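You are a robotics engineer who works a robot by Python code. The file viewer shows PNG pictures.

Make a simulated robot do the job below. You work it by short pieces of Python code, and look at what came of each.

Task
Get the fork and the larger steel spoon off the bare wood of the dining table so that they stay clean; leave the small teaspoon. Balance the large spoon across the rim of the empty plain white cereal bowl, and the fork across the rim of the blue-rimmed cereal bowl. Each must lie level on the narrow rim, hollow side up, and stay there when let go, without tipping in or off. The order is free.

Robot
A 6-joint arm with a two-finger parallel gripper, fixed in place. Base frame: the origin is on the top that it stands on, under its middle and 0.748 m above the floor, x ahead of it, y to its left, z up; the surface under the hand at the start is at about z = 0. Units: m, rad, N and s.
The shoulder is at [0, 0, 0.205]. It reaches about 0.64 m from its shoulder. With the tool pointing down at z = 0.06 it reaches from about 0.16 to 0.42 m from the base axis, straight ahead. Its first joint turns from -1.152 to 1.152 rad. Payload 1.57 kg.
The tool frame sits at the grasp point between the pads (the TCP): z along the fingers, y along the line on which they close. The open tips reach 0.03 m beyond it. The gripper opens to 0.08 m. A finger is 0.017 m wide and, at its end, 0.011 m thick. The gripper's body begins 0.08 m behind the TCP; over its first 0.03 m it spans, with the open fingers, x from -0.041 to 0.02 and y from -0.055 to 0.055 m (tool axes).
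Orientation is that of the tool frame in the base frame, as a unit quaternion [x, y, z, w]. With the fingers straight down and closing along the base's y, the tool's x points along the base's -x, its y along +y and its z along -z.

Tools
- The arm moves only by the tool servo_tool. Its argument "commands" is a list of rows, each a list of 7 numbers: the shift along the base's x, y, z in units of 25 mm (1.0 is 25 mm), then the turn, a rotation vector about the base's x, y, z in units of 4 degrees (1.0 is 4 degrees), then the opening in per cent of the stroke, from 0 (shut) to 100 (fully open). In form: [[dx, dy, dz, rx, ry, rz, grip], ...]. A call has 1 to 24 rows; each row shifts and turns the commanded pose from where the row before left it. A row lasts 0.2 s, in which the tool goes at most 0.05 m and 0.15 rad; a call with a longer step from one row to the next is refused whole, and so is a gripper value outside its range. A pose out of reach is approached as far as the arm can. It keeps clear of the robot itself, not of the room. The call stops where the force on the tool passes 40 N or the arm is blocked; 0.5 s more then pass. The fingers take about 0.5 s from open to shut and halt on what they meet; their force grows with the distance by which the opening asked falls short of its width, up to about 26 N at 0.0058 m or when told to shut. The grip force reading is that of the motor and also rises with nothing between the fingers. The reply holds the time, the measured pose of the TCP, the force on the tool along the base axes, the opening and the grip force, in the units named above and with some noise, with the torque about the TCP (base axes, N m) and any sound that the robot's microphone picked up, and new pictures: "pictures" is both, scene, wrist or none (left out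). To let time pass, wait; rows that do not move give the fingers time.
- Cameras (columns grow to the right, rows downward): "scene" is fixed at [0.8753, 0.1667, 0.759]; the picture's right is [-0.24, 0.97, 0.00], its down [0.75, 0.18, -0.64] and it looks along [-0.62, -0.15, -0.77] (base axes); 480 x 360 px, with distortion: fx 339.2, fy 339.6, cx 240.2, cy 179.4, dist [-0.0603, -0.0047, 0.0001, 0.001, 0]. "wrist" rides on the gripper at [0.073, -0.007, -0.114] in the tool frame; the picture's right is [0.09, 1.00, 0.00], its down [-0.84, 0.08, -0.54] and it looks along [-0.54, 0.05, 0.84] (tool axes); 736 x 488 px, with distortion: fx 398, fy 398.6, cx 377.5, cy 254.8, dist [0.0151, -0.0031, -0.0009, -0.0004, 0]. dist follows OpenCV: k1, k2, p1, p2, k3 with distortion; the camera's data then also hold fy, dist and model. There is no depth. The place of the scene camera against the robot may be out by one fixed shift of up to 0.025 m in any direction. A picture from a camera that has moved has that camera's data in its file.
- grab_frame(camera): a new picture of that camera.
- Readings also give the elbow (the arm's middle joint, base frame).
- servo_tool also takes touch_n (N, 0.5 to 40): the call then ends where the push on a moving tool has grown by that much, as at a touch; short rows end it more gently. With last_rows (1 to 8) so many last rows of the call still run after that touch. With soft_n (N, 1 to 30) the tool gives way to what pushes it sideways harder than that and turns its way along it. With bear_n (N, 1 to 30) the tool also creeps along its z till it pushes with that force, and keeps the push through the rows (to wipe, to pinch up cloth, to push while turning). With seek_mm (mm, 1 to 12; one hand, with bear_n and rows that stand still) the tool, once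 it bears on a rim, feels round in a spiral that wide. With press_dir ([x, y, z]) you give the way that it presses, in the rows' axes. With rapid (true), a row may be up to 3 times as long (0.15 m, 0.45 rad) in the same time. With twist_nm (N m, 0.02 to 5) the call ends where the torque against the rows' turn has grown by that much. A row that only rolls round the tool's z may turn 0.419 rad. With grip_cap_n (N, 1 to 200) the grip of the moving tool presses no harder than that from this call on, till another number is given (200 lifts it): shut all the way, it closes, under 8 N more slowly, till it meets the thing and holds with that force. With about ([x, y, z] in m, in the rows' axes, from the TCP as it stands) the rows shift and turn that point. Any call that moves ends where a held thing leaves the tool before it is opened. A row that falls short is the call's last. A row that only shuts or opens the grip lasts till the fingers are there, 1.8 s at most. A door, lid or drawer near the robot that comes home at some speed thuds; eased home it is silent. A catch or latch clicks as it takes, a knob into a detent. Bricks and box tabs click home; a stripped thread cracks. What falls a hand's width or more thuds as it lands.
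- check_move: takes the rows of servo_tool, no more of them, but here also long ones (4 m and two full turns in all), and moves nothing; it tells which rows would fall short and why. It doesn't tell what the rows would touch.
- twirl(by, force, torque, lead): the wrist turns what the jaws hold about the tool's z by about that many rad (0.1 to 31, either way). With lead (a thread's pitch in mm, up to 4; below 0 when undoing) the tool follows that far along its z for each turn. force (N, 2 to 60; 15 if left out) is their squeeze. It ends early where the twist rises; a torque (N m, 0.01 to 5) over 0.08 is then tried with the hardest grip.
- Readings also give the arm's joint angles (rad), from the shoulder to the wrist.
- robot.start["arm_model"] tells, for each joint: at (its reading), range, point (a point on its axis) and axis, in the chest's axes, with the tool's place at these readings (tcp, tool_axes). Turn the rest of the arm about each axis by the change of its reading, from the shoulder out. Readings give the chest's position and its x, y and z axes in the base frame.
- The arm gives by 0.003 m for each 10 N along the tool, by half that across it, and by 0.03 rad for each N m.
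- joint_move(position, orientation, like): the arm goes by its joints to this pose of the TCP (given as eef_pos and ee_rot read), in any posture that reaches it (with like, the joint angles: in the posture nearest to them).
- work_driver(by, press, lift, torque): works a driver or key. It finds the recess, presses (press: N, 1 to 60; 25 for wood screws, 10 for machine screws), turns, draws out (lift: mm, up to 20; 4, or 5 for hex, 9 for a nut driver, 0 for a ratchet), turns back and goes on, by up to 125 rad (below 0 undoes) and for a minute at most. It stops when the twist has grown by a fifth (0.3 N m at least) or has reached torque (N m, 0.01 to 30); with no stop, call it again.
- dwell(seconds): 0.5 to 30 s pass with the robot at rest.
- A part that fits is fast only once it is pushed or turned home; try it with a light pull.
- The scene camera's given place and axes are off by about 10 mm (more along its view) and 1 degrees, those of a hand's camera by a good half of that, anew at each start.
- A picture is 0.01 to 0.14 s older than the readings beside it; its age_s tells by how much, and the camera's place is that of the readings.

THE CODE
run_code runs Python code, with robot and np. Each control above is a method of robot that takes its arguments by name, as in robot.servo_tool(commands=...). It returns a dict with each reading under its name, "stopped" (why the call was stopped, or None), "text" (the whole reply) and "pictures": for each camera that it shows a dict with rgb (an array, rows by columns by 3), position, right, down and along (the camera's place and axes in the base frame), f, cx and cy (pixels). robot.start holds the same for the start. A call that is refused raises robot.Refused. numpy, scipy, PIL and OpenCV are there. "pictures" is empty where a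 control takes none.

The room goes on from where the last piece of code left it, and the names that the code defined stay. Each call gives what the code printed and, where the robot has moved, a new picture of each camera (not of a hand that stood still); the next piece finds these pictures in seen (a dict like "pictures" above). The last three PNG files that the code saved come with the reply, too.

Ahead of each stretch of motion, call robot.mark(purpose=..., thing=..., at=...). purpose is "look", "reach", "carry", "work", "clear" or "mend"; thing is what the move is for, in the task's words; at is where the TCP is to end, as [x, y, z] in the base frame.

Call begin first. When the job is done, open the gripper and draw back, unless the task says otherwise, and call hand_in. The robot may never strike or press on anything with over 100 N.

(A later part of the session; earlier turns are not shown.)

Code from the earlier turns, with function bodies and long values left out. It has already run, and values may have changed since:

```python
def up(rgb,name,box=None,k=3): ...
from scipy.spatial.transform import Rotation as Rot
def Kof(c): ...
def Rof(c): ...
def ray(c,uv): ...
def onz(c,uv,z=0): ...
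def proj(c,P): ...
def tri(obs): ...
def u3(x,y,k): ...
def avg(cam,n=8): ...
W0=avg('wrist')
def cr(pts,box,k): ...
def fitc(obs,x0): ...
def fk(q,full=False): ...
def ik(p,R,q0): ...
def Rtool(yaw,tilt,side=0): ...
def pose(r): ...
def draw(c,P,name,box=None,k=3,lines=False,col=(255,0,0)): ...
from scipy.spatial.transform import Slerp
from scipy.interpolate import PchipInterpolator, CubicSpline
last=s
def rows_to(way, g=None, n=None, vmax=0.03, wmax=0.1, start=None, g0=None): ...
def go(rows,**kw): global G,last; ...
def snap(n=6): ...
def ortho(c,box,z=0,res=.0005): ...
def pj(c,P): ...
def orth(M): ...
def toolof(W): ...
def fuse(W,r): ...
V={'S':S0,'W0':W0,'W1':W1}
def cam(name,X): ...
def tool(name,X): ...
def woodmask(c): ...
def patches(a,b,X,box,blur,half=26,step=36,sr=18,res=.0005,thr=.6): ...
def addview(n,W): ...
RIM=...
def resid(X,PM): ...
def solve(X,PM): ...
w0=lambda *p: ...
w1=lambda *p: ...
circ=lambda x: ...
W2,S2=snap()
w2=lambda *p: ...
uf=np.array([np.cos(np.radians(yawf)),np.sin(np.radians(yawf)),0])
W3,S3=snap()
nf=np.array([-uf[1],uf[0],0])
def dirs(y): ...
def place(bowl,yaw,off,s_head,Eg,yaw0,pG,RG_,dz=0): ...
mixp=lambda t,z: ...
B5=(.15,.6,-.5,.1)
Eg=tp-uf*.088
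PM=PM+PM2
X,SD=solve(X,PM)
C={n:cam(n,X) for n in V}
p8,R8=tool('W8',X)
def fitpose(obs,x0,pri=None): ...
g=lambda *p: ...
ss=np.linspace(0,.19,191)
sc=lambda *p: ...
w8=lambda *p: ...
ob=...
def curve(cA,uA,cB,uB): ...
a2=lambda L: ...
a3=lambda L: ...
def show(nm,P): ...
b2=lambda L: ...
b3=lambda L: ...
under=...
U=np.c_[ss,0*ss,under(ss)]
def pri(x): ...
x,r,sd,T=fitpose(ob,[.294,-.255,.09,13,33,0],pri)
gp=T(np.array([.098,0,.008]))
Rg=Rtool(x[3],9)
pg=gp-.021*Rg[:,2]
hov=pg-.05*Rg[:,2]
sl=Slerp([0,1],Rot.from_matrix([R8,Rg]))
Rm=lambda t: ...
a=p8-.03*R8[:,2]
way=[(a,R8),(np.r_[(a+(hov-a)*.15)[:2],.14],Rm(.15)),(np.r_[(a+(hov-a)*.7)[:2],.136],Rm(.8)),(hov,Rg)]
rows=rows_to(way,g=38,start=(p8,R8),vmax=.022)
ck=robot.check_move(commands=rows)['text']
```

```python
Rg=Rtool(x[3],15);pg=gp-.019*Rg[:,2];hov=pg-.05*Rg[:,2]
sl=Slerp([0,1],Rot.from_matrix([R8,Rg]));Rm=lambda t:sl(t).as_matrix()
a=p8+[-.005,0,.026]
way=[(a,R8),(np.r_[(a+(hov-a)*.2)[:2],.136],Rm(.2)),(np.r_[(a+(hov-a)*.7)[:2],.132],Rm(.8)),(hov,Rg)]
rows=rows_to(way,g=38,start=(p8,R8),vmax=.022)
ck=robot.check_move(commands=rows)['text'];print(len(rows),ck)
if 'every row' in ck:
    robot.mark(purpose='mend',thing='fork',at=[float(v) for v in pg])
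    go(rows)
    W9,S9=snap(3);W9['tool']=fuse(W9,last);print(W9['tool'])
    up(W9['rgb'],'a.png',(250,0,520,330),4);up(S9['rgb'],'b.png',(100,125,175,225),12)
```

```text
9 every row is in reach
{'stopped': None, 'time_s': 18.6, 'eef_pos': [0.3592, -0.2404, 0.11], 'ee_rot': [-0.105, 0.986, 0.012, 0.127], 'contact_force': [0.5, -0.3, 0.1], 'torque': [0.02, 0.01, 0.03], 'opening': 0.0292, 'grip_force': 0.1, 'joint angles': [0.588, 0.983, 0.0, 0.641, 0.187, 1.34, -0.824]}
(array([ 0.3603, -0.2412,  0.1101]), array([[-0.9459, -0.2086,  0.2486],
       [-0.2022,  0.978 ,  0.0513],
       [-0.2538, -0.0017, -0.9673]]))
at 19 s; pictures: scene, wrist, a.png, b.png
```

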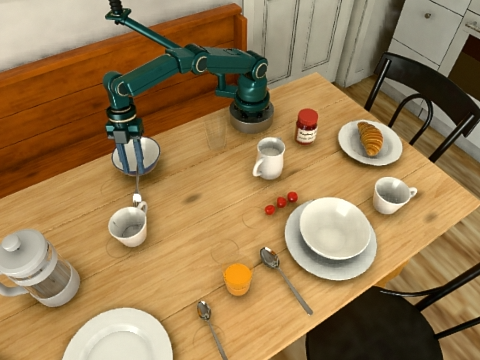

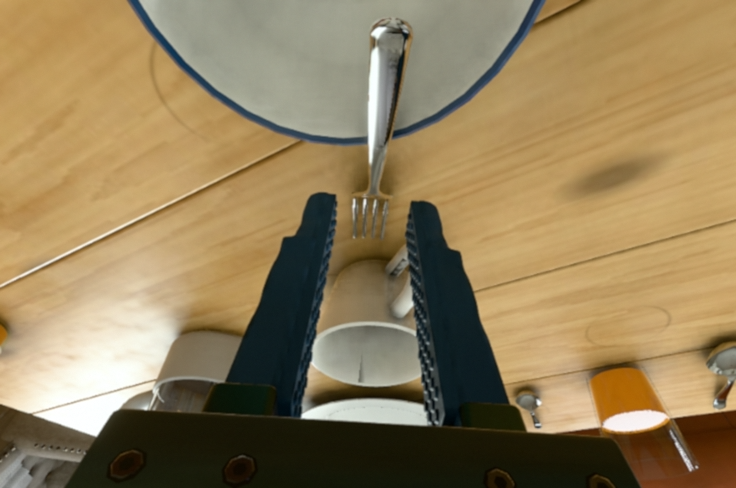

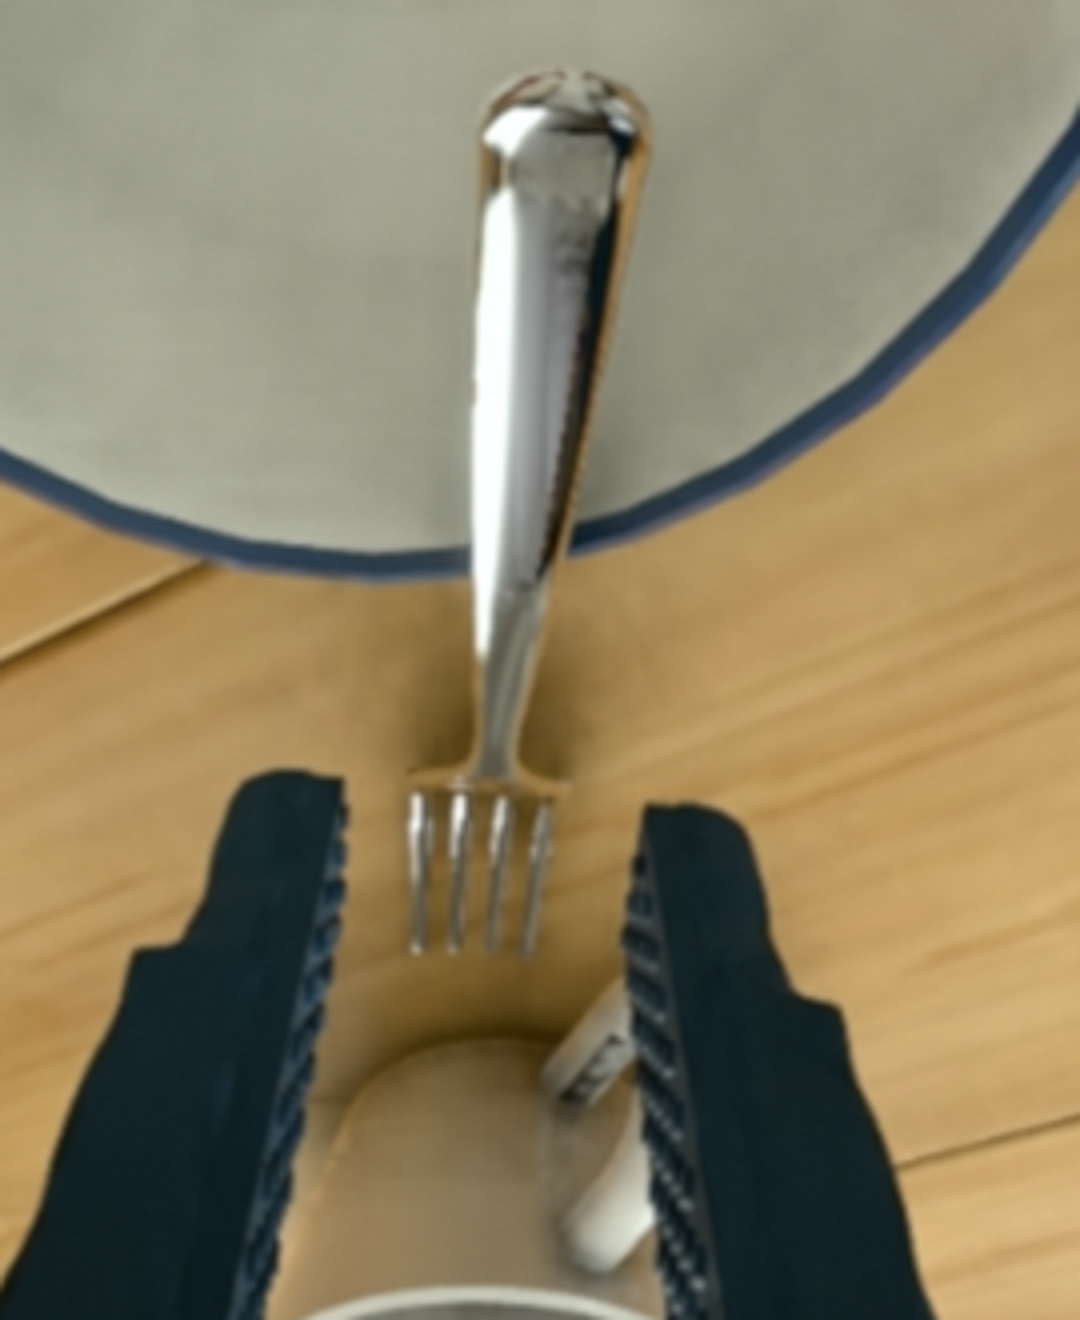

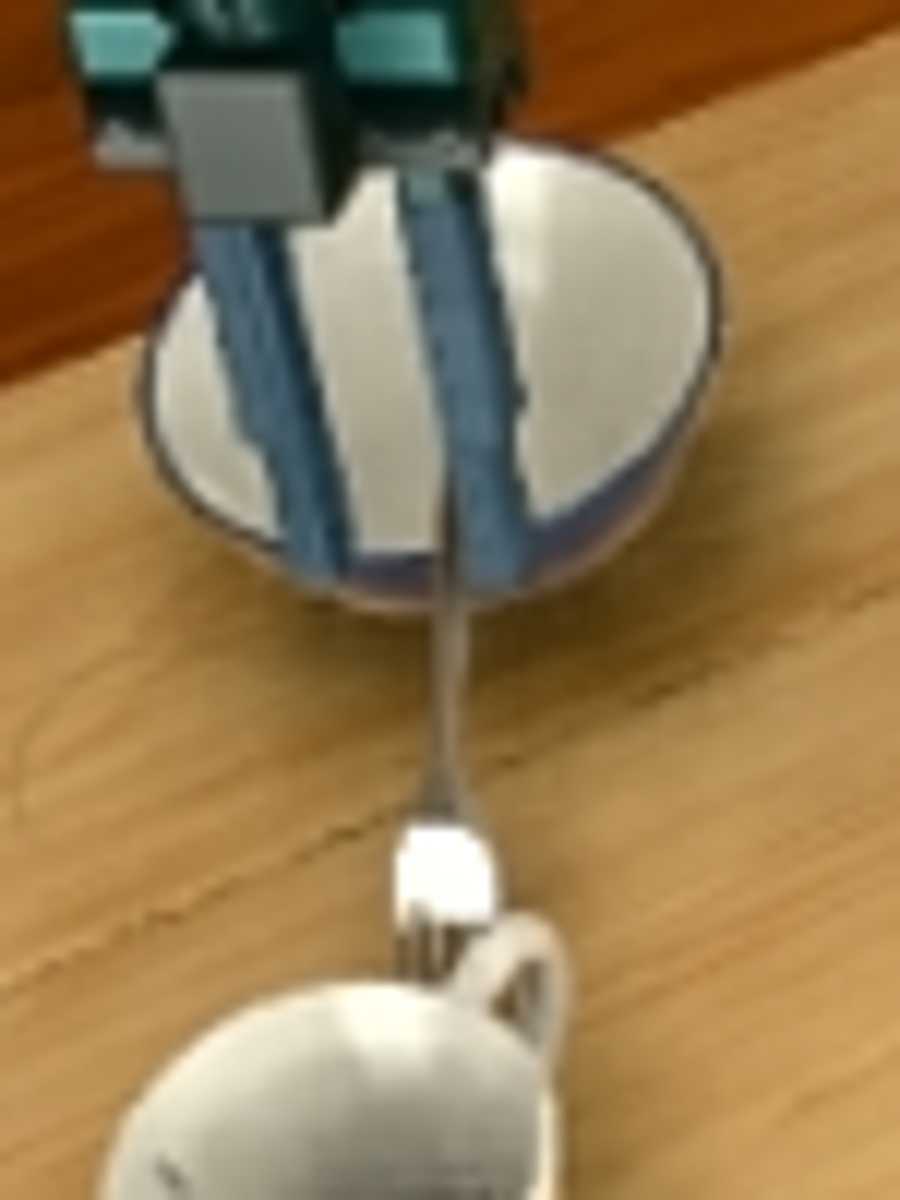

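```python
addview('W9',W9)
w9=lambda *p:cr([p],(250,0),4)
blue9=cr([(5,467),(105,513),(235,551),(370,566),(455,563),(620,527),(745,472),(865,392),(980,280),(1070,145)],(250,0),4)
RIM.append(('blue','W9',blue9,.0005))
PM2=[m for m in(patches('W8','W9',X,B5,1.2,sr=8),patches('W0','W9',X,B5,1.5,sr=8)) if m]
PM=PM+PM2;X,SD=solve(X,PM);C={n:cam(n,X) for n in V}
print(X['blue'],X['pW9'],X['rW9'],X['hp'],X['zt'])
print('end',tri([(C['S'],sc(468,275)),(C['W8'],w8(510,340)),(C['W9'],w9(570,80))]),'root',tri([(C['S'],sc(445,922)),(C['W9'],w9(483,793))]))
ob9=ob+[((0,0,.0015),C['W9'],w9(570,80),1),((.146,0,.0028),C['W9'],w9(483,793),1)]+[((.1926,y,.0194),C['W9'],w9(a,b),.7) for y,a,b in((-.0097,417,953),(-.0032,454,953),(.0032,491,955),(.0097,527,961))]
x,r,sd,T=fitpose(ob9,x,pri);print(x,sd,r.round(1))
gp=T(np.array([.098,0,.008]));Rg=Rtool(x[3],15);pg=gp-.020*Rg[:,2];print(gp,pg)
p9,R9=tool('W9',X)
go(rows_to([(pg,Rg)],g=32,start=(p9,R9),vmax=.014))
W10,S10=snap(3);W10['tool']=fuse(W10,last);print(W10['tool'])
up(W10['rgb'],'a.png',(280,60,480,360),4)
```

```text
[ 0.2876 -0.2776  0.0591  0.068 ] [0.0003 0.0001 0.0002] [-0.0001  0.0002  0.0004] [ 0.0029  0.0027 -0.0055] [-0.0007]
end (array([ 0.2939, -0.2559,  0.0933]), [0.0009, 0.001, 0.0006]) root (array([ 0.4153, -0.2292,  0.0117]), [0.0, 0.0])
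[ 0.2927 -0.2559  0.0917 12.3294 33.422  -2.5747] [0.0003 0.0002 0.0005 0.272  0.1599 2.6587] [ 0.4 -0.1 -2.  -0.5 -0.  -0.6  0.  -0.5  1.2  0.7  0.3 -0.6  0.2  0.2  0.   0.4 -0.3  0.3 -0.3 -0.5 -0.3  0.6 -0.5]
[ 0.3769 -0.2372  0.0444] [ 0.3718 -0.2383  0.0637]
{'stopped': None, 'time_s': 20.4, 'eef_pos': [0.371, -0.2373, 0.0632], 'ee_rot': [-0.107, 0.985, 0.015, 0.133], 'contact_force': [-0.2, -0.7, 0.1], 'torque': [0.01, 0.01, 0.01], 'opening': 0.0259, 'grip_force': 0.2, 'joint angles': [0.569, 1.056, 0.0, 0.733, 0.202, 1.169, -0.848]}
(array([ 0.3713, -0.2376,  0.0632]), array([[-0.9421, -0.2148,  0.2575],
       [-0.2075,  0.9767,  0.0557],
       [-0.2635, -0.001 , -0.9647]]))
at 20 s; pictures: scene, wrist, a.png
```

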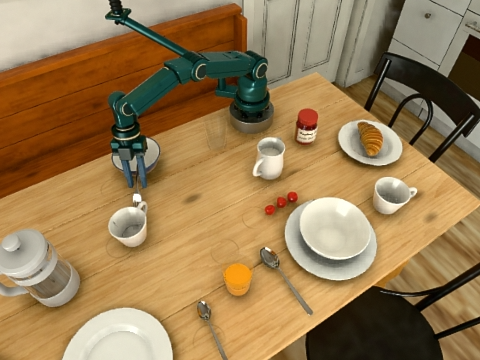

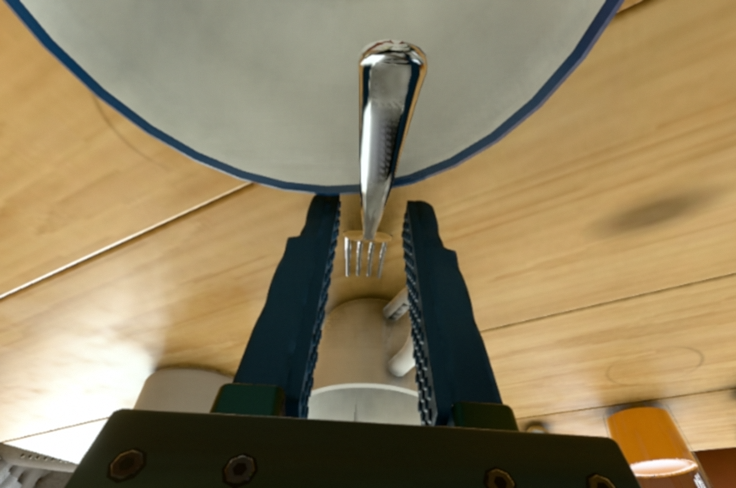

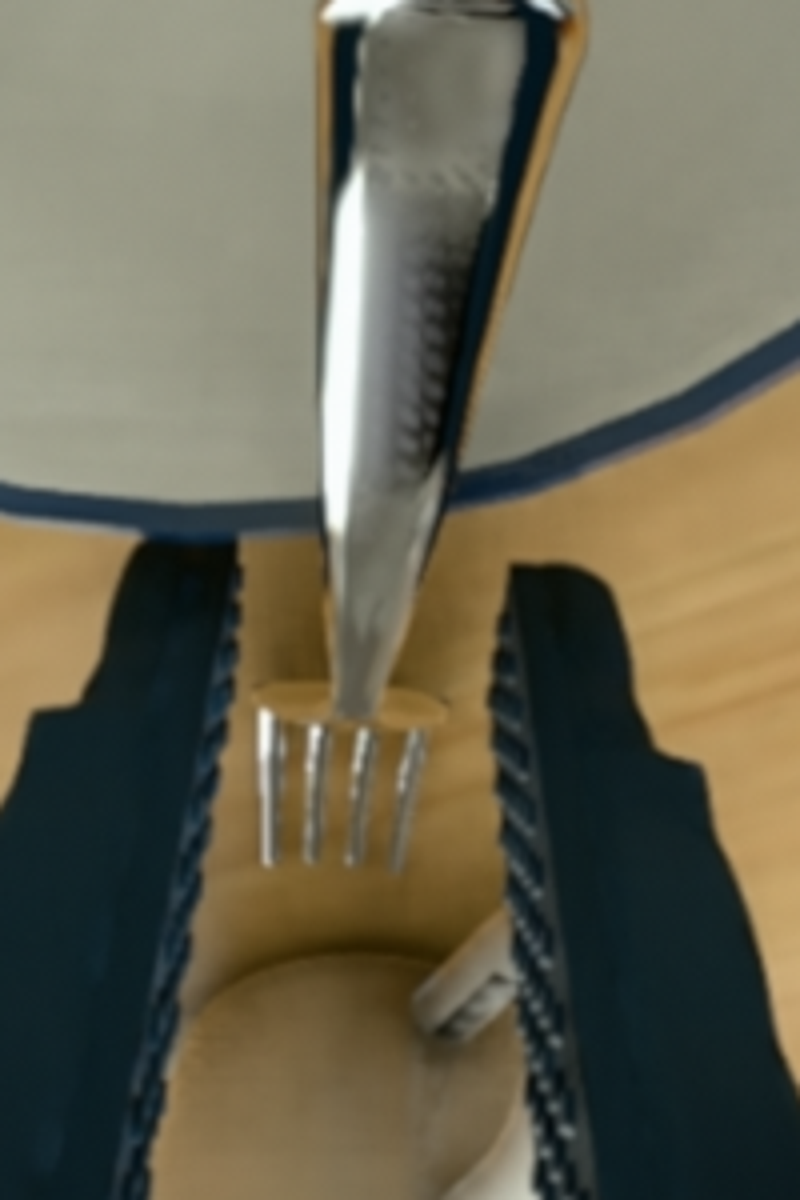

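```python
go([[0,0,0,0,0,0,0]])
W11,S11=snap(4);W11['tool']=fuse(W11,last);print(W11['tool'])
addview('W10',W10);addview('W11',W11)
PM2=[m for m in(patches('W9','W10',X,B5,1.2,sr=8),patches('W9','W11',X,B5,1.2,sr=8)) if m]
PM=PM+PM2;X,SD=solve(X,PM);C={n:cam(n,X) for n in V}
FMl=np.array([(0,0,.0015),(.1126,0,.0083),(.146,0,.0028),(.155,0,0),(.1926,.0097,.0194),(.1926,-.0097,.0194),(.1926,.0032,.0194),(.1926,-.0032,.0194)])
draw(C['W10'],T(FMl),'a.png',(310,20,450,300),5)
draw(C['W11'],T(FMl),'b.png',(310,20,450,300),5)
```

```text
{'stopped': None, 'time_s': 21.5, 'eef_pos': [0.371, -0.2373, 0.0634], 'ee_rot': [-0.107, 0.985, 0.014, 0.133], 'contact_force': [0.9, 0.3, -0.3], 'torque': [0.0, -0.02, 0.03], 'opening': 0.0062, 'grip_force': 20.5, 'joint angles': [0.569, 1.054, 0.0, 0.733, 0.202, 1.169, -0.848]}
(array([ 0.3714, -0.2376,  0.0637]), array([[-0.9418, -0.2148,  0.2585],
       [-0.2077,  0.9767,  0.0546],
       [-0.2642, -0.0023, -0.9645]]))
at 22 s; pictures: scene, wrist, a.png, b.png
```

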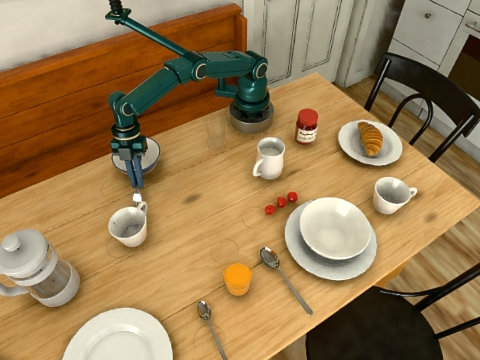

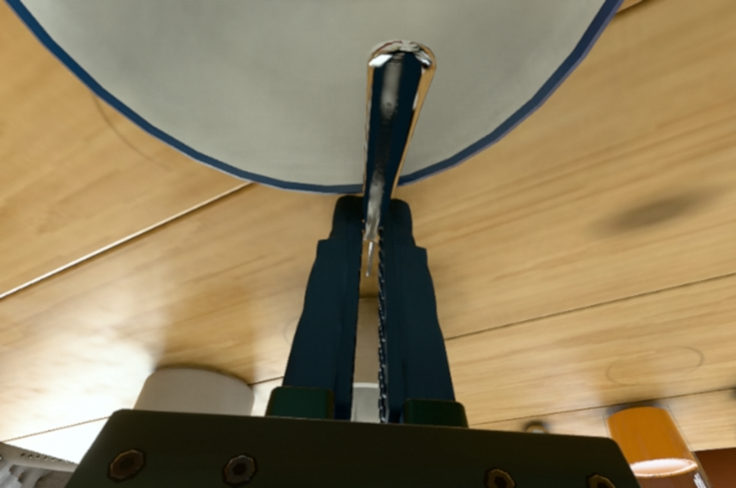

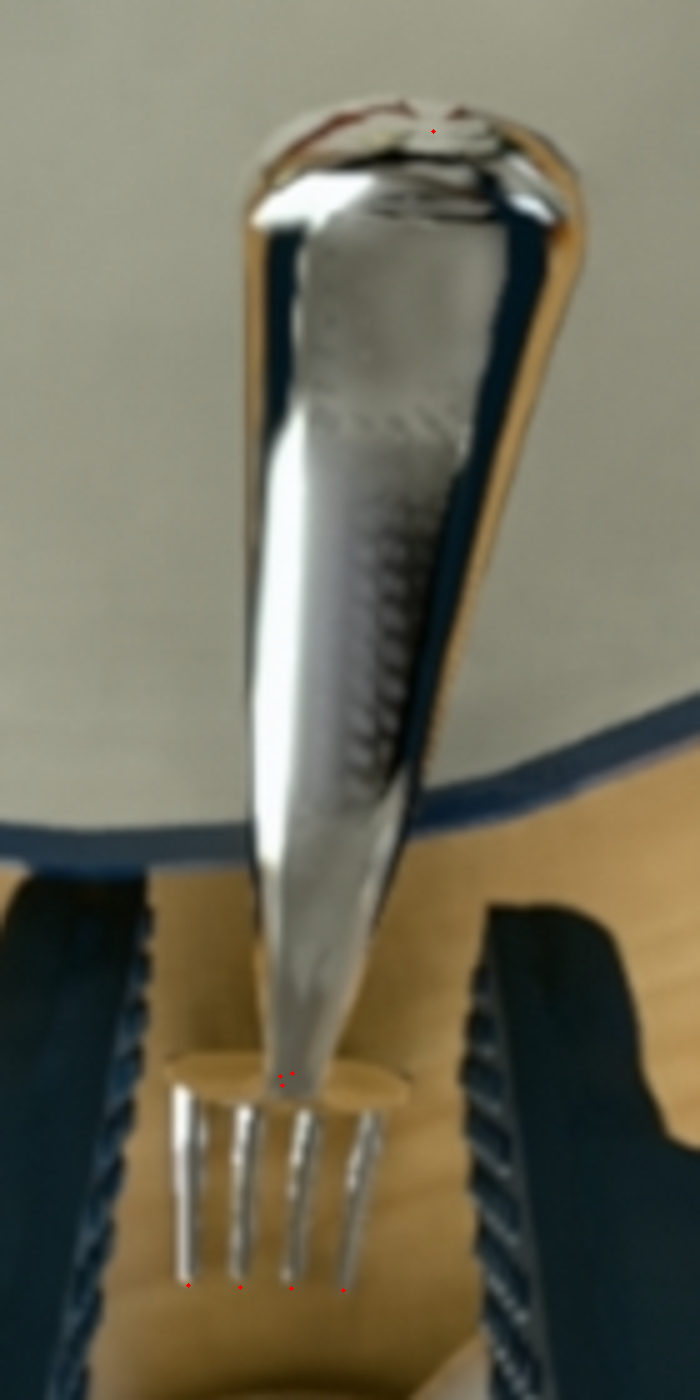

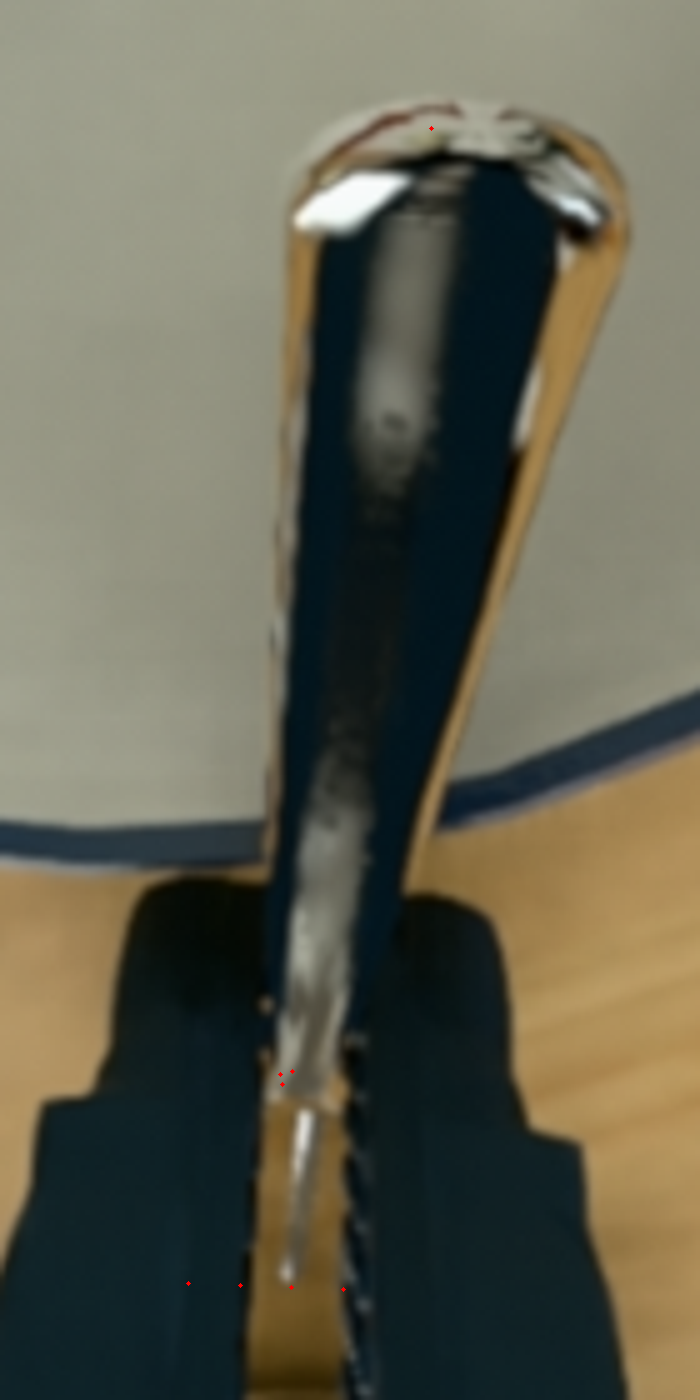

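```python
w11=lambda *p:cr([p],(310,20),5)
x0=x.copy()
ob11=[((0,0,.0015),C['W11'],w11(475,120),1),((.1926,.0032,.0194),C['W11'],w11(287,1284),1),((.146,.0037,.0028),C['W11'],w11(308,1100),.5)]
g0=T(np.array([.098,0,.008]))
def pri2(x):
    g=Rot.from_euler('ZYX',x[3:],degrees=True).apply([.098,0,.008])+x[:3]
    return np.r_[(g-g0)/.0007,(x[5]+2)/2]
x11,r,sd,T11=fitpose(ob11,x,pri2);print(x11,r.round(1))
p11,R11=tool('W11',X)
Rfk=Rot.from_euler('ZYX',x11[3:],degrees=True).as_matrix()
tF=Rfk.T@(p11-x11[:3]);RF=Rfk.T@R11     # tool in the fork's frame
gl=np.array([.098,0,.008])
def from_g(g,yaw,pitch,roll=0):
    Rk=Rot.from_euler('ZYX',[yaw,pitch,roll],degrees=True).as_matrix();return np.array(g)+Rk@(tF-gl),Rk@RF
yawP=-18;uP,nP=dirs(yawP);bl=X['blue']
gP=np.array([bl[0],bl[1],.0605])+uP*(bl[3]-.155)+uP*.098+[0,0,.008]
g0=T11(gl);mx=lambda t,z:np.r_[(g0+(gP-g0)*t)[:2],z]
way=[from_g(g0+[-.008,-.002,.02],x11[3],x11[4]-1,x11[5]),from_g(mx(.3,.094),6,24,-1.5),from_g(mx(.7,.104),-8,9,-1),from_g(gP+[0,0,.016],yawP,0,-1)]
rows=rows_to(way,start=(p11,R11),vmax=.02,wmax=.085)
def sim(rows,p,R):
    out=[]
    for r in rows:
        p=p+np.array(r[:3])*.025;R=Rot.from_rotvec(np.radians(np.array(r[3:6])*4)).as_matrix()@R;out.append((p,R))
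    return out
q=last['joint angles'];ok=True
for p,R in sim(rows,p11,R11):
    L=(U-tF)@(R@RF.T).T+p;rr=np.linalg.norm(L[:,:2]-bl[:2],axis=1);q,e=ik(p,R,q)
    print(p,np.hypot(rr-bl[3],L[:,2]-.06).min().round(4),L[0,2].round(3),L[155,2].round(3),q.round(2))
ck=robot.check_move(commands=rows)['text'];print(len(rows),ck)
```

```text
[ 0.2922 -0.2547  0.0915 11.6064 33.2658 -2.5145] [-0.1  0.1 -0.5  0.7  0.7 -1.5 -0.3  0.3 -0.1 -0.3]
[ 0.3707 -0.2375  0.0654] 0.0011 0.093 0.008 [ 0.57  1.05  0.    0.74  0.2   1.17 -0.85]
[ 0.3685 -0.2379  0.0712] 0.0049 0.099 0.014 [ 0.58  1.02  0.    0.76  0.21  1.17 -0.86]
[ 0.3647 -0.239   0.0801] 0.0107 0.107 0.024 [ 0.59  0.99  0.    0.78  0.22  1.18 -0.87]
[ 0.3591 -0.2414  0.0915] 0.0179 0.115 0.037 [ 0.61  0.92  0.    0.87  0.25  1.14 -0.88]
[ 0.3514 -0.2466  0.1055] 0.0275 0.124 0.054 [ 0.66  0.84  0.    0.97  0.31  1.09 -0.91]
[ 0.3437 -0.2513  0.1125] 0.0317 0.126 0.064 [ 0.7   0.77  0.    1.07  0.37  1.02 -0.95]
[ 0.3363 -0.2548  0.115 ] 0.0325 0.124 0.07 [ 0.73  0.71  0.    1.2   0.44  0.93 -1.  ]
[ 0.329  -0.2579  0.117 ] 0.0327 0.122 0.076 [ 0.77  0.66  0.    1.31  0.51  0.84 -1.05]
[ 0.3216 -0.2608  0.1184] 0.0324 0.118 0.08 [ 0.8   0.61  0.    1.4   0.6   0.77 -1.12]
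[ 0.3141 -0.2638  0.1191] 0.0321 0.114 0.085 [ 0.84  0.57  0.    1.49  0.71  0.7  -1.21]
[ 0.3064 -0.267   0.1189] 0.032 0.11 0.088 [ 0.89  0.54  0.    1.57  0.83  0.65 -1.31]
[ 0.2985 -0.2703  0.1141] 0.0283 0.1 0.087 [ 0.93  0.53  0.    1.66  0.99  0.59 -1.47]
[ 0.2922 -0.2729  0.1076] 0.0235 0.091 0.083 [ 0.97  0.53  0.    1.72  1.16  0.55 -1.64]
[ 0.2876 -0.2747  0.1022] 0.0196 0.083 0.079 [ 1.    0.54  0.    1.76  1.29  0.54 -1.78]
[ 0.2849 -0.2759  0.0988] 0.0173 0.078 0.077 [ 1.02  0.55  0.    1.79  1.37  0.54 -1.87]
[ 0.2839 -0.2763  0.0976] 0.0165 0.077 0.077 [ 1.03  0.55  0.    1.8   1.4   0.54 -1.9 ]
16 every row is in reach
at 22 s; pictures: scene, wrist
```

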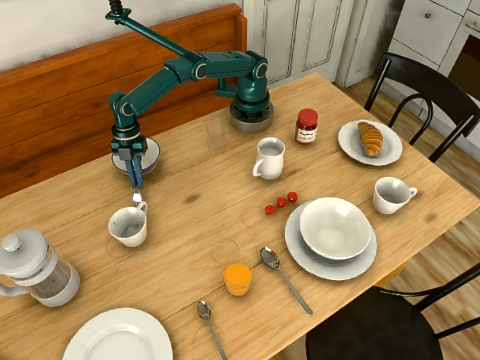

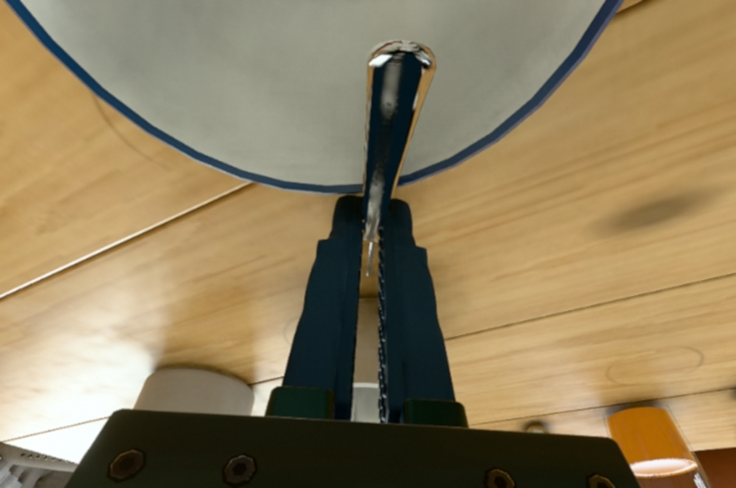

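```python
yawP=-24;uP,nP=dirs(yawP)
gP=np.array([bl[0],bl[1],.0605])+uP*(bl[3]-.155)+uP*.098+[0,0,.008]
way=[from_g(g0+[-.008,-.002,.02],x11[3],x11[4]-1,x11[5]),from_g(mx(.3,.089),3,24,-1.5),from_g(mx(.7,.096),-13,9,-1),from_g(gP+[0,0,.014],yawP,0,-1)]
rows=rows_to(way,start=(p11,R11),vmax=.02,wmax=.085)
ck=robot.check_move(commands=rows)['text'];print(len(rows),ck)
if 'every row' in ck:
    robot.mark(purpose='carry',thing='fork',at=[float(v) for v in from_g(gP,yawP,0)[0]])
    go(rows)
    W12,S12=snap(8);W12['tool']=fuse(W12,last);print(W12['tool'],way[-1])
    addview('W12',W12);C={n:cam(n,X) for n in V};p,R=tool('W12',X);Fw=(FMl-tF)@(R@RF.T).T+p
    draw(C['W12'],np.r_[Fw,circ(X['blue'])],'a.png',(130,0,630,330),3)
    draw({**C['S'],'rgb':S12['rgb']},np.r_[Fw,circ(X['blue'])],'b.png',(95,115,175,195),13)
```

```text
17 every row is in reach
{'stopped': None, 'time_s': 25.3, 'eef_pos': [0.285, -0.2751, 0.0952], 'ee_rot': [0.188, 0.893, -0.073, 0.403], 'contact_force': [-0.7, -0.9, -0.4], 'torque': [-0.03, 0.02, 0.0], 'opening': 0.0062, 'grip_force': 21.2, 'joint angles': [0.998, 0.527, 0.0, 1.848, 1.522, 0.445, -1.925]}
(array([ 0.2853, -0.2759,  0.0955]), array([[-0.6051,  0.3937,  0.692 ],
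       [ 0.2762,  0.919 , -0.2814],
       [-0.7467,  0.0209, -0.6648]])) (array([ 0.2841, -0.2759,  0.0956]), array([[-0.6022,  0.3971,  0.6926],
       [ 0.275 ,  0.9176, -0.287 ],
       [-0.7495,  0.0177, -0.6618]]))
at 25 s; pictures: scene, wrist, a.png, b.png
```

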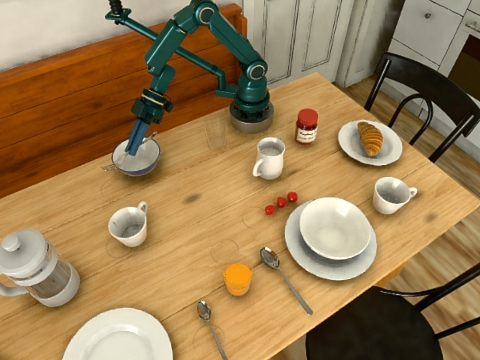

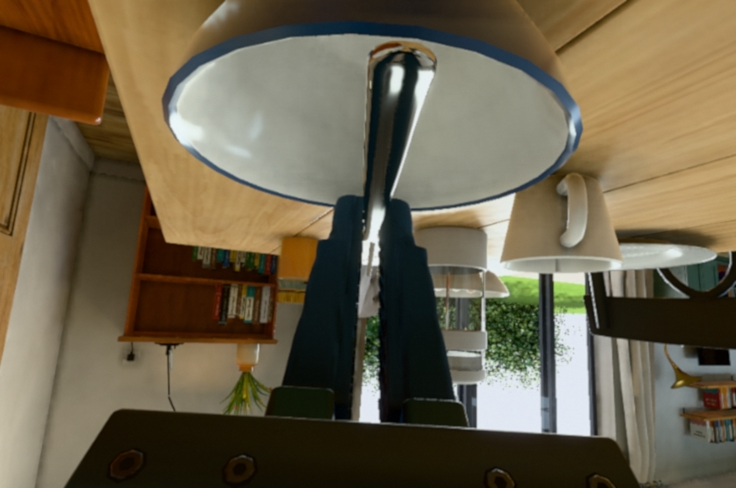

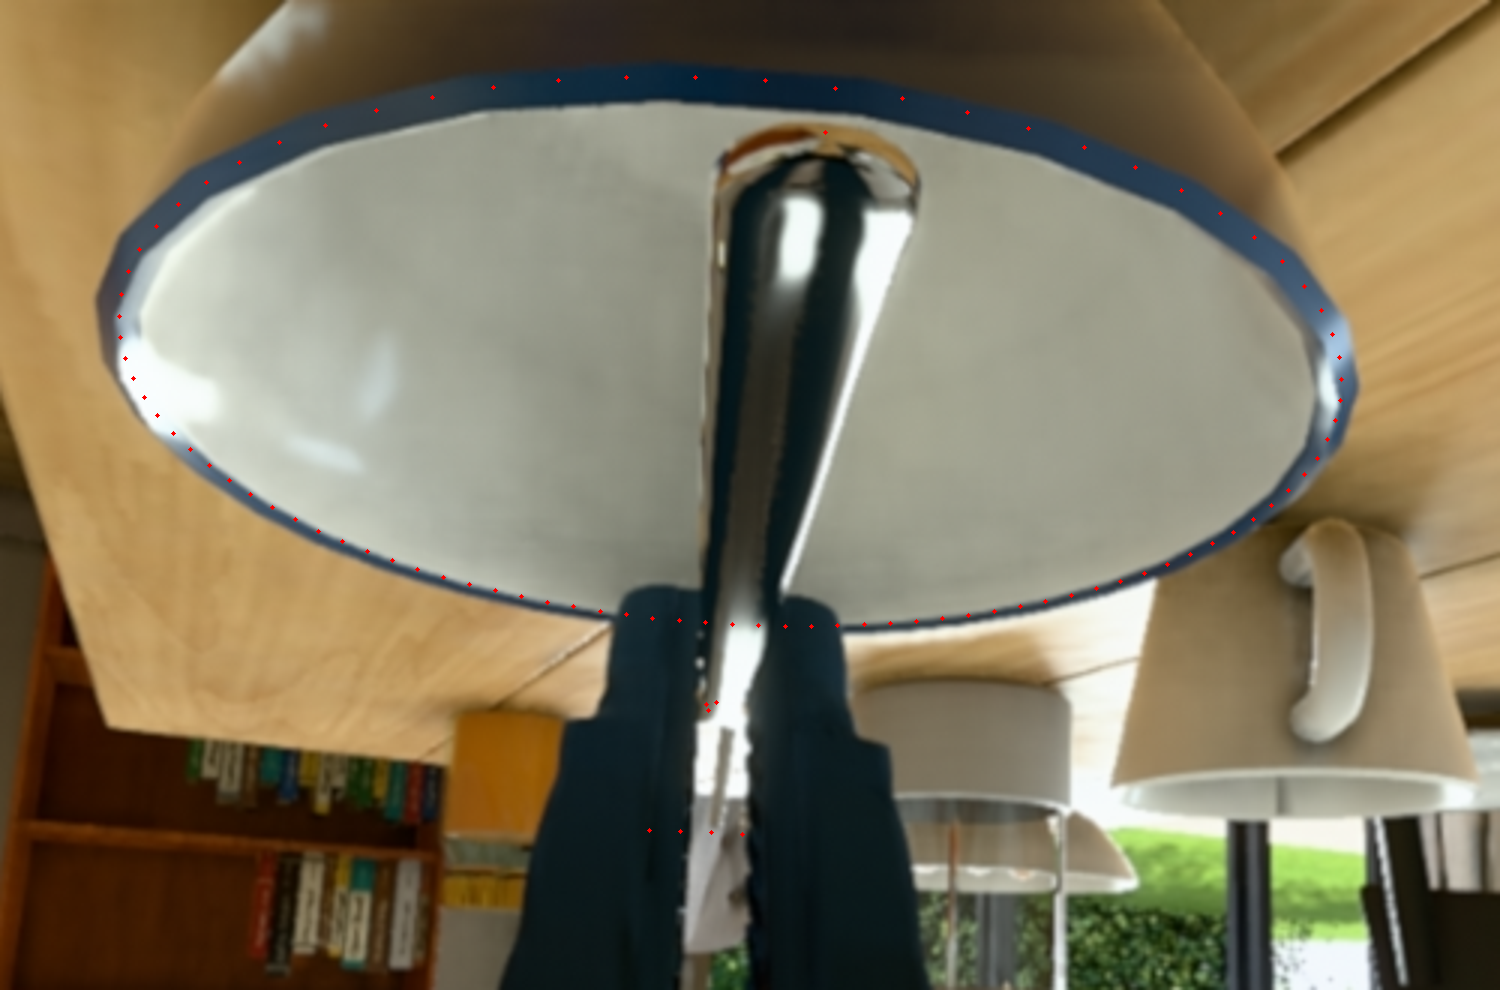

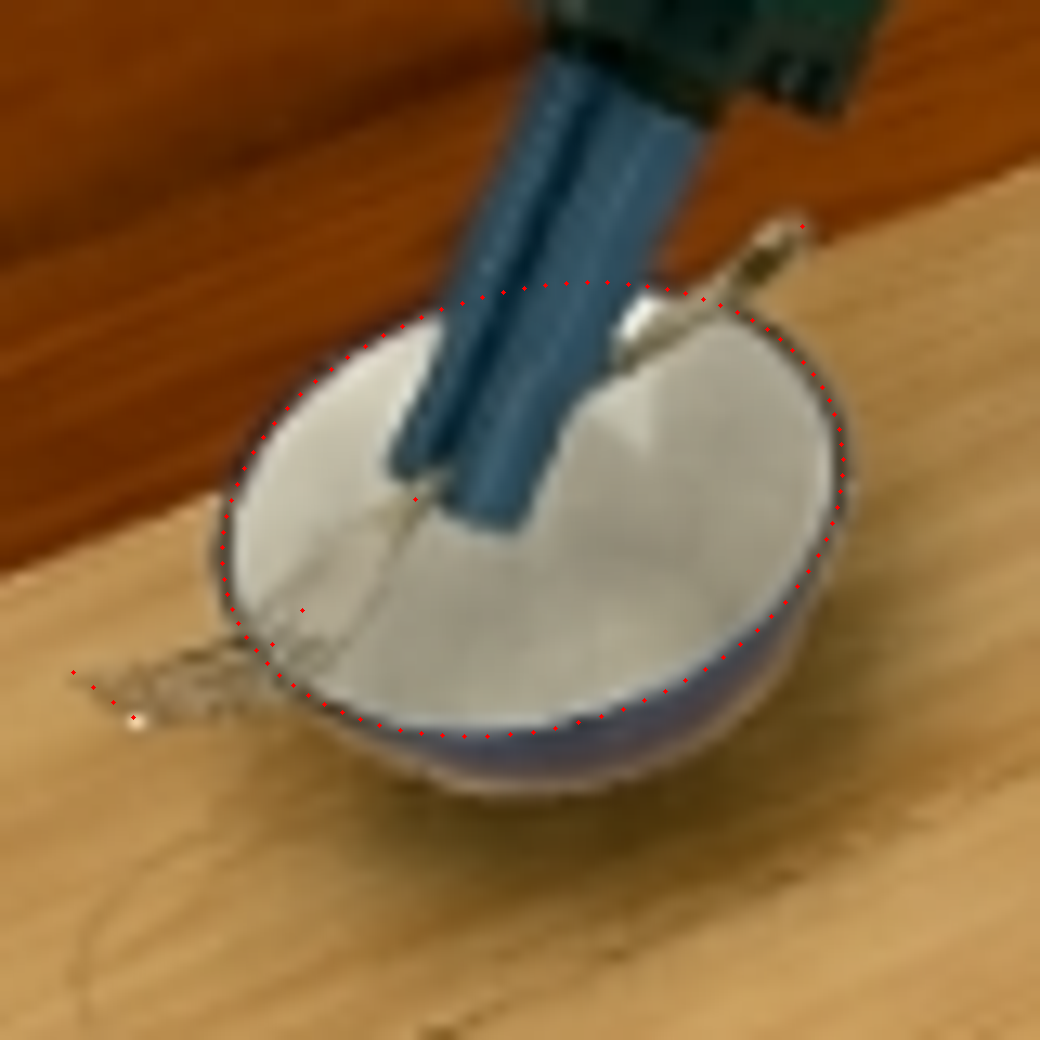

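```python
blue12=cr([(660,82),(480,93),(330,131),(215,178),(140,245),(118,310),(215,477),(300,526),(400,566),(500,594),(590,613),(880,628),(1000,615),(1100,592),(1200,553),(1280,502),(1338,400),(1322,322),(1275,255),(1185,196),(1045,140),(865,98)],(130,0),3)
RIM.append(('blue','W12',blue12,.0007))
X,SD=solve(X,PM);C={n:cam(n,X) for n in V};bl=X['blue'];print(bl,X['pW12'],X['rW12'])
p,R=tool('W12',X);Fw=(FMl-tF)@(R@RF.T).T+p
rel=lambda P,b,u,n:np.c_[(P-[b[0],b[1],0])@u,(P-[b[0],b[1],0])@n,P[:,2]]
print(rel(Fw,bl,uP,nP))
gP=np.array([bl[0],bl[1],.0590])+uP*(bl[3]-.155)+uP*.098+[0,0,.008]-nP*.0005
pn,Rn=from_g(gP,yawP,-.2,-1)
def lower(p,R,pn,Rn,tn=1.5):
    d=(pn-p)/.025;rv=np.degrees(Rot.from_matrix(Rn@R.T).as_rotvec())/4
    fz=[.16,.24,.2,.14,.09,.06,.04,.04,.03];fx=[.25,.35,.25,.15,0,0,0,0,0]
    return go([[float(d[0]*a),float(d[1]*a),float(d[2]*b),*map(float,rv*a),0.] for a,b in zip(fx,fz)],touch_n=tn)
lower(p,R,pn,Rn)
W13,S13=snap(6);W13['tool']=fuse(W13,last);print(W13['tool'][0],pn)
addview('W13',W13);C={n:cam(n,X) for n in V};p,R=tool('W13',X);Fw=(FMl-tF)@(R@RF.T).T+p;print(rel(Fw,bl,uP,nP))
draw(C['W13'],np.r_[Fw,circ(X['blue'])],'a.png',(120,0,620,330),3)
draw({**C['S'],'rgb':S13['rgb']},np.r_[Fw,circ(X['blue'])],'b.png',(95,115,175,195),13)
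```

```text
[ 0.2873 -0.2777  0.0593  0.068 ] [ 0.0001 -0.0001 -0.0005] [-0.0003  0.0007 -0.    ]
[[-0.0857  0.0001  0.0758]
 [ 0.0269  0.0007  0.082 ]
 [ 0.0603  0.0007  0.0764]
 [ 0.0693  0.0007  0.0736]
 [ 0.1069  0.0108  0.0926]
 [ 0.107  -0.0086  0.0929]
 [ 0.107   0.0043  0.0927]
 [ 0.107  -0.0021  0.0928]]
{'stopped': "stopped in row 8: the force on the tool changed by as much as was asked; the commanded pose now lies on the row's line, as far along as the tool got", 'time_s': 27.4, 'eef_pos': [0.282, -0.2768, 0.0825], 'ee_rot': [0.19, 0.89, -0.076, 0.408], 'contact_force': [-0.2, -0.4, 0.5], 'torque': [-0.01, -0.03, 0.0], 'opening': 0.0062, 'grip_force': 20.8, 'joint angles': [1.03, 0.572, 0.0, 1.876, 1.679, 0.468, -2.117]}
[ 0.2831 -0.277   0.0829] [ 0.2837 -0.2763  0.0801]
[[-0.0872 -0.0011  0.0625]
 [ 0.0254 -0.0014  0.0703]
 [ 0.0588 -0.0016  0.0651]
 [ 0.0678 -0.0017  0.0624]
 [ 0.1053  0.0082  0.0819]
 [ 0.1052 -0.0112  0.0822]
 [ 0.1053  0.0017  0.082 ]
 [ 0.1053 -0.0047  0.0821]]
at 27 s; pictures: scene, wrist, a.png, b.png
```

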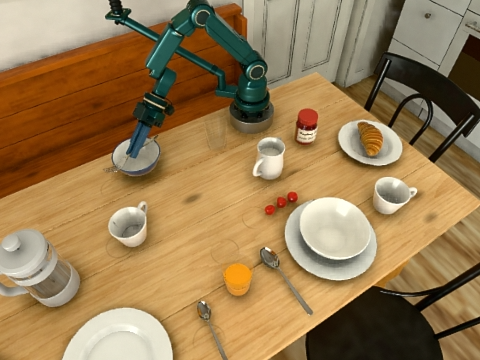

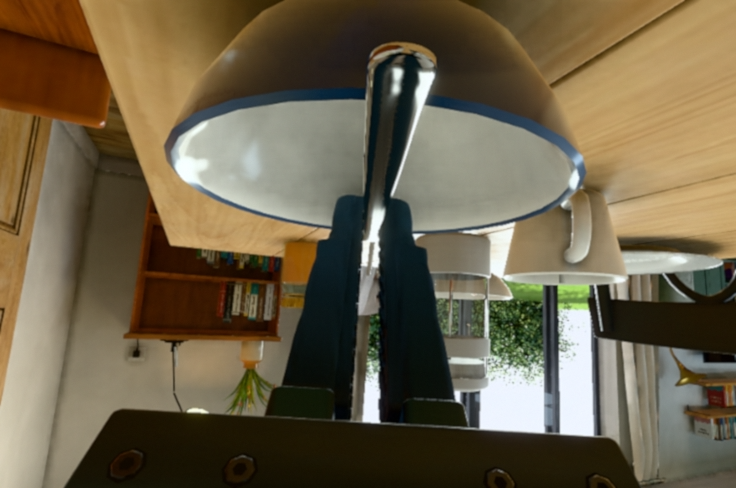

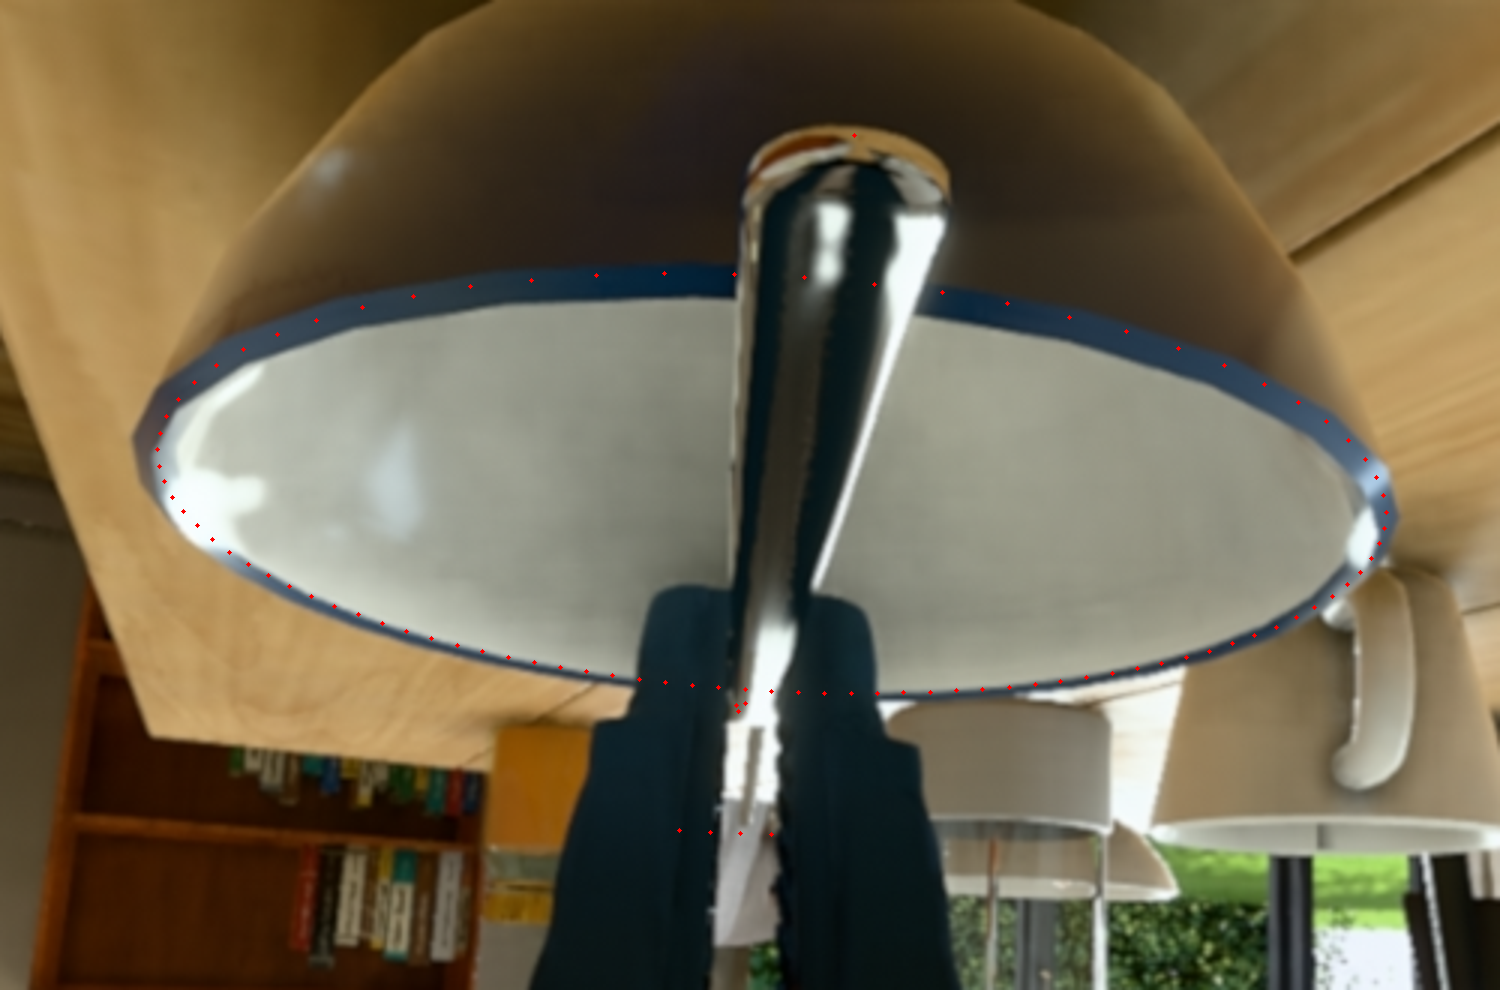

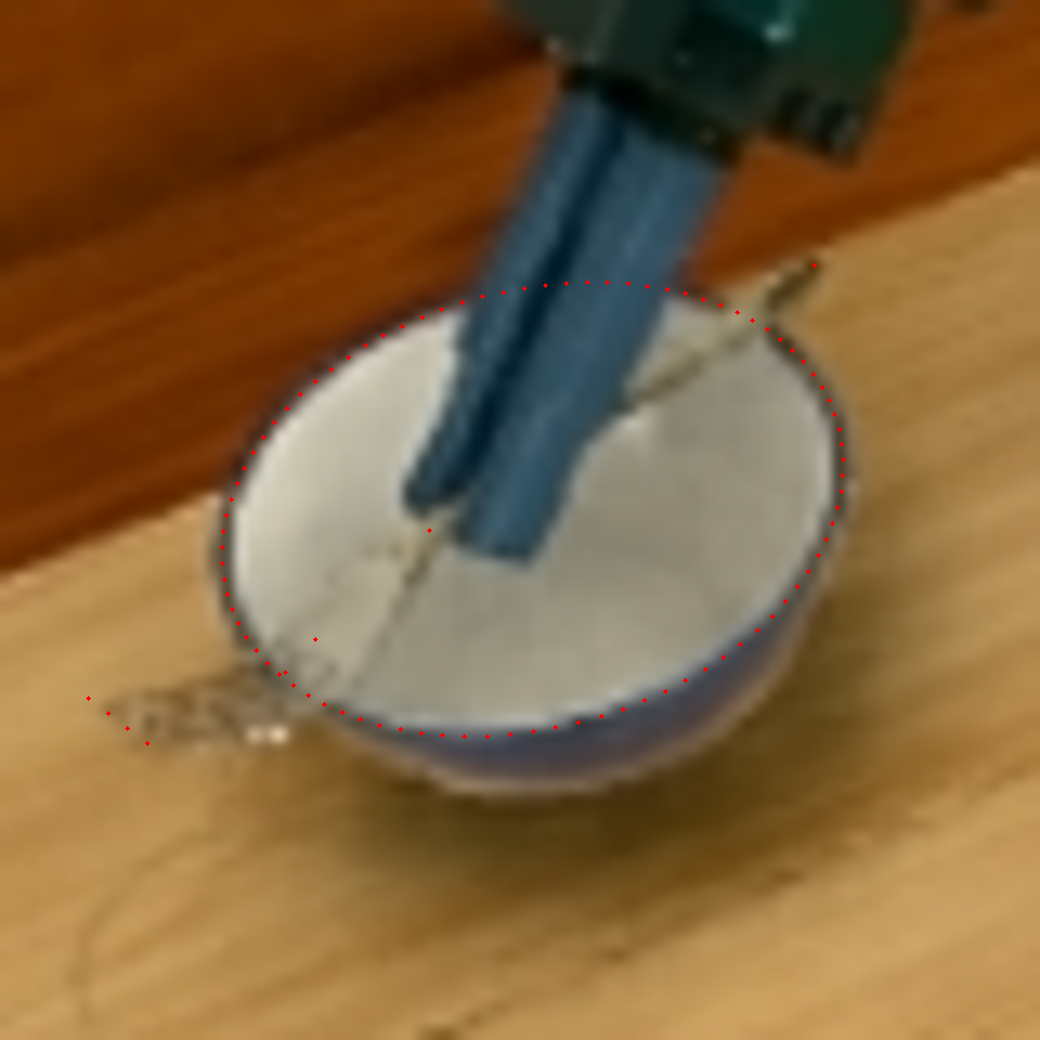

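```python
rv=nP*.7/4/3
go([[0,0,-.0014/.025/3,*map(float,rv),0.]]*3,touch_n=3)
W14,S14=snap(6);W14['tool']=fuse(W14,last);print(W14['tool'][0])
addview('W14',W14);C={n:cam(n,X) for n in V};p,R=tool('W14',X);Fw=(FMl-tF)@(R@RF.T).T+p;print(rel(Fw,bl,uP,nP))
draw(C['W14'],np.r_[Fw,circ(X['blue'])],'a.png',(120,0,620,330),3)
up(np.hstack([w['rgb'][25:295,345:445] for w in(W12,W13,W14)]),'b.png',k=4.5)
```

```text
{'stopped': None, 'time_s': 28.1, 'eef_pos': [0.2823, -0.2768, 0.0825], 'ee_rot': [0.189, 0.891, -0.078, 0.405], 'contact_force': [-0.4, 0.6, 3.2], 'torque': [-0.03, 0.0, -0.01], 'opening': 0.0062, 'grip_force': 21.2, 'joint angles': [1.025, 0.571, 0.0, 1.874, 1.67, 0.457, -2.107]}
[ 0.2829 -0.2766  0.0829]
[[-0.0876 -0.0009  0.0631]
 [ 0.025  -0.0012  0.0701]
 [ 0.0584 -0.0014  0.0647]
 [ 0.0674 -0.0015  0.0619]
 [ 0.105   0.0084  0.0812]
 [ 0.105  -0.0109  0.0816]
 [ 0.105   0.0019  0.0813]
 [ 0.105  -0.0045  0.0815]]
at 28 s; pictures: scene, wrist, a.png, b.png
```

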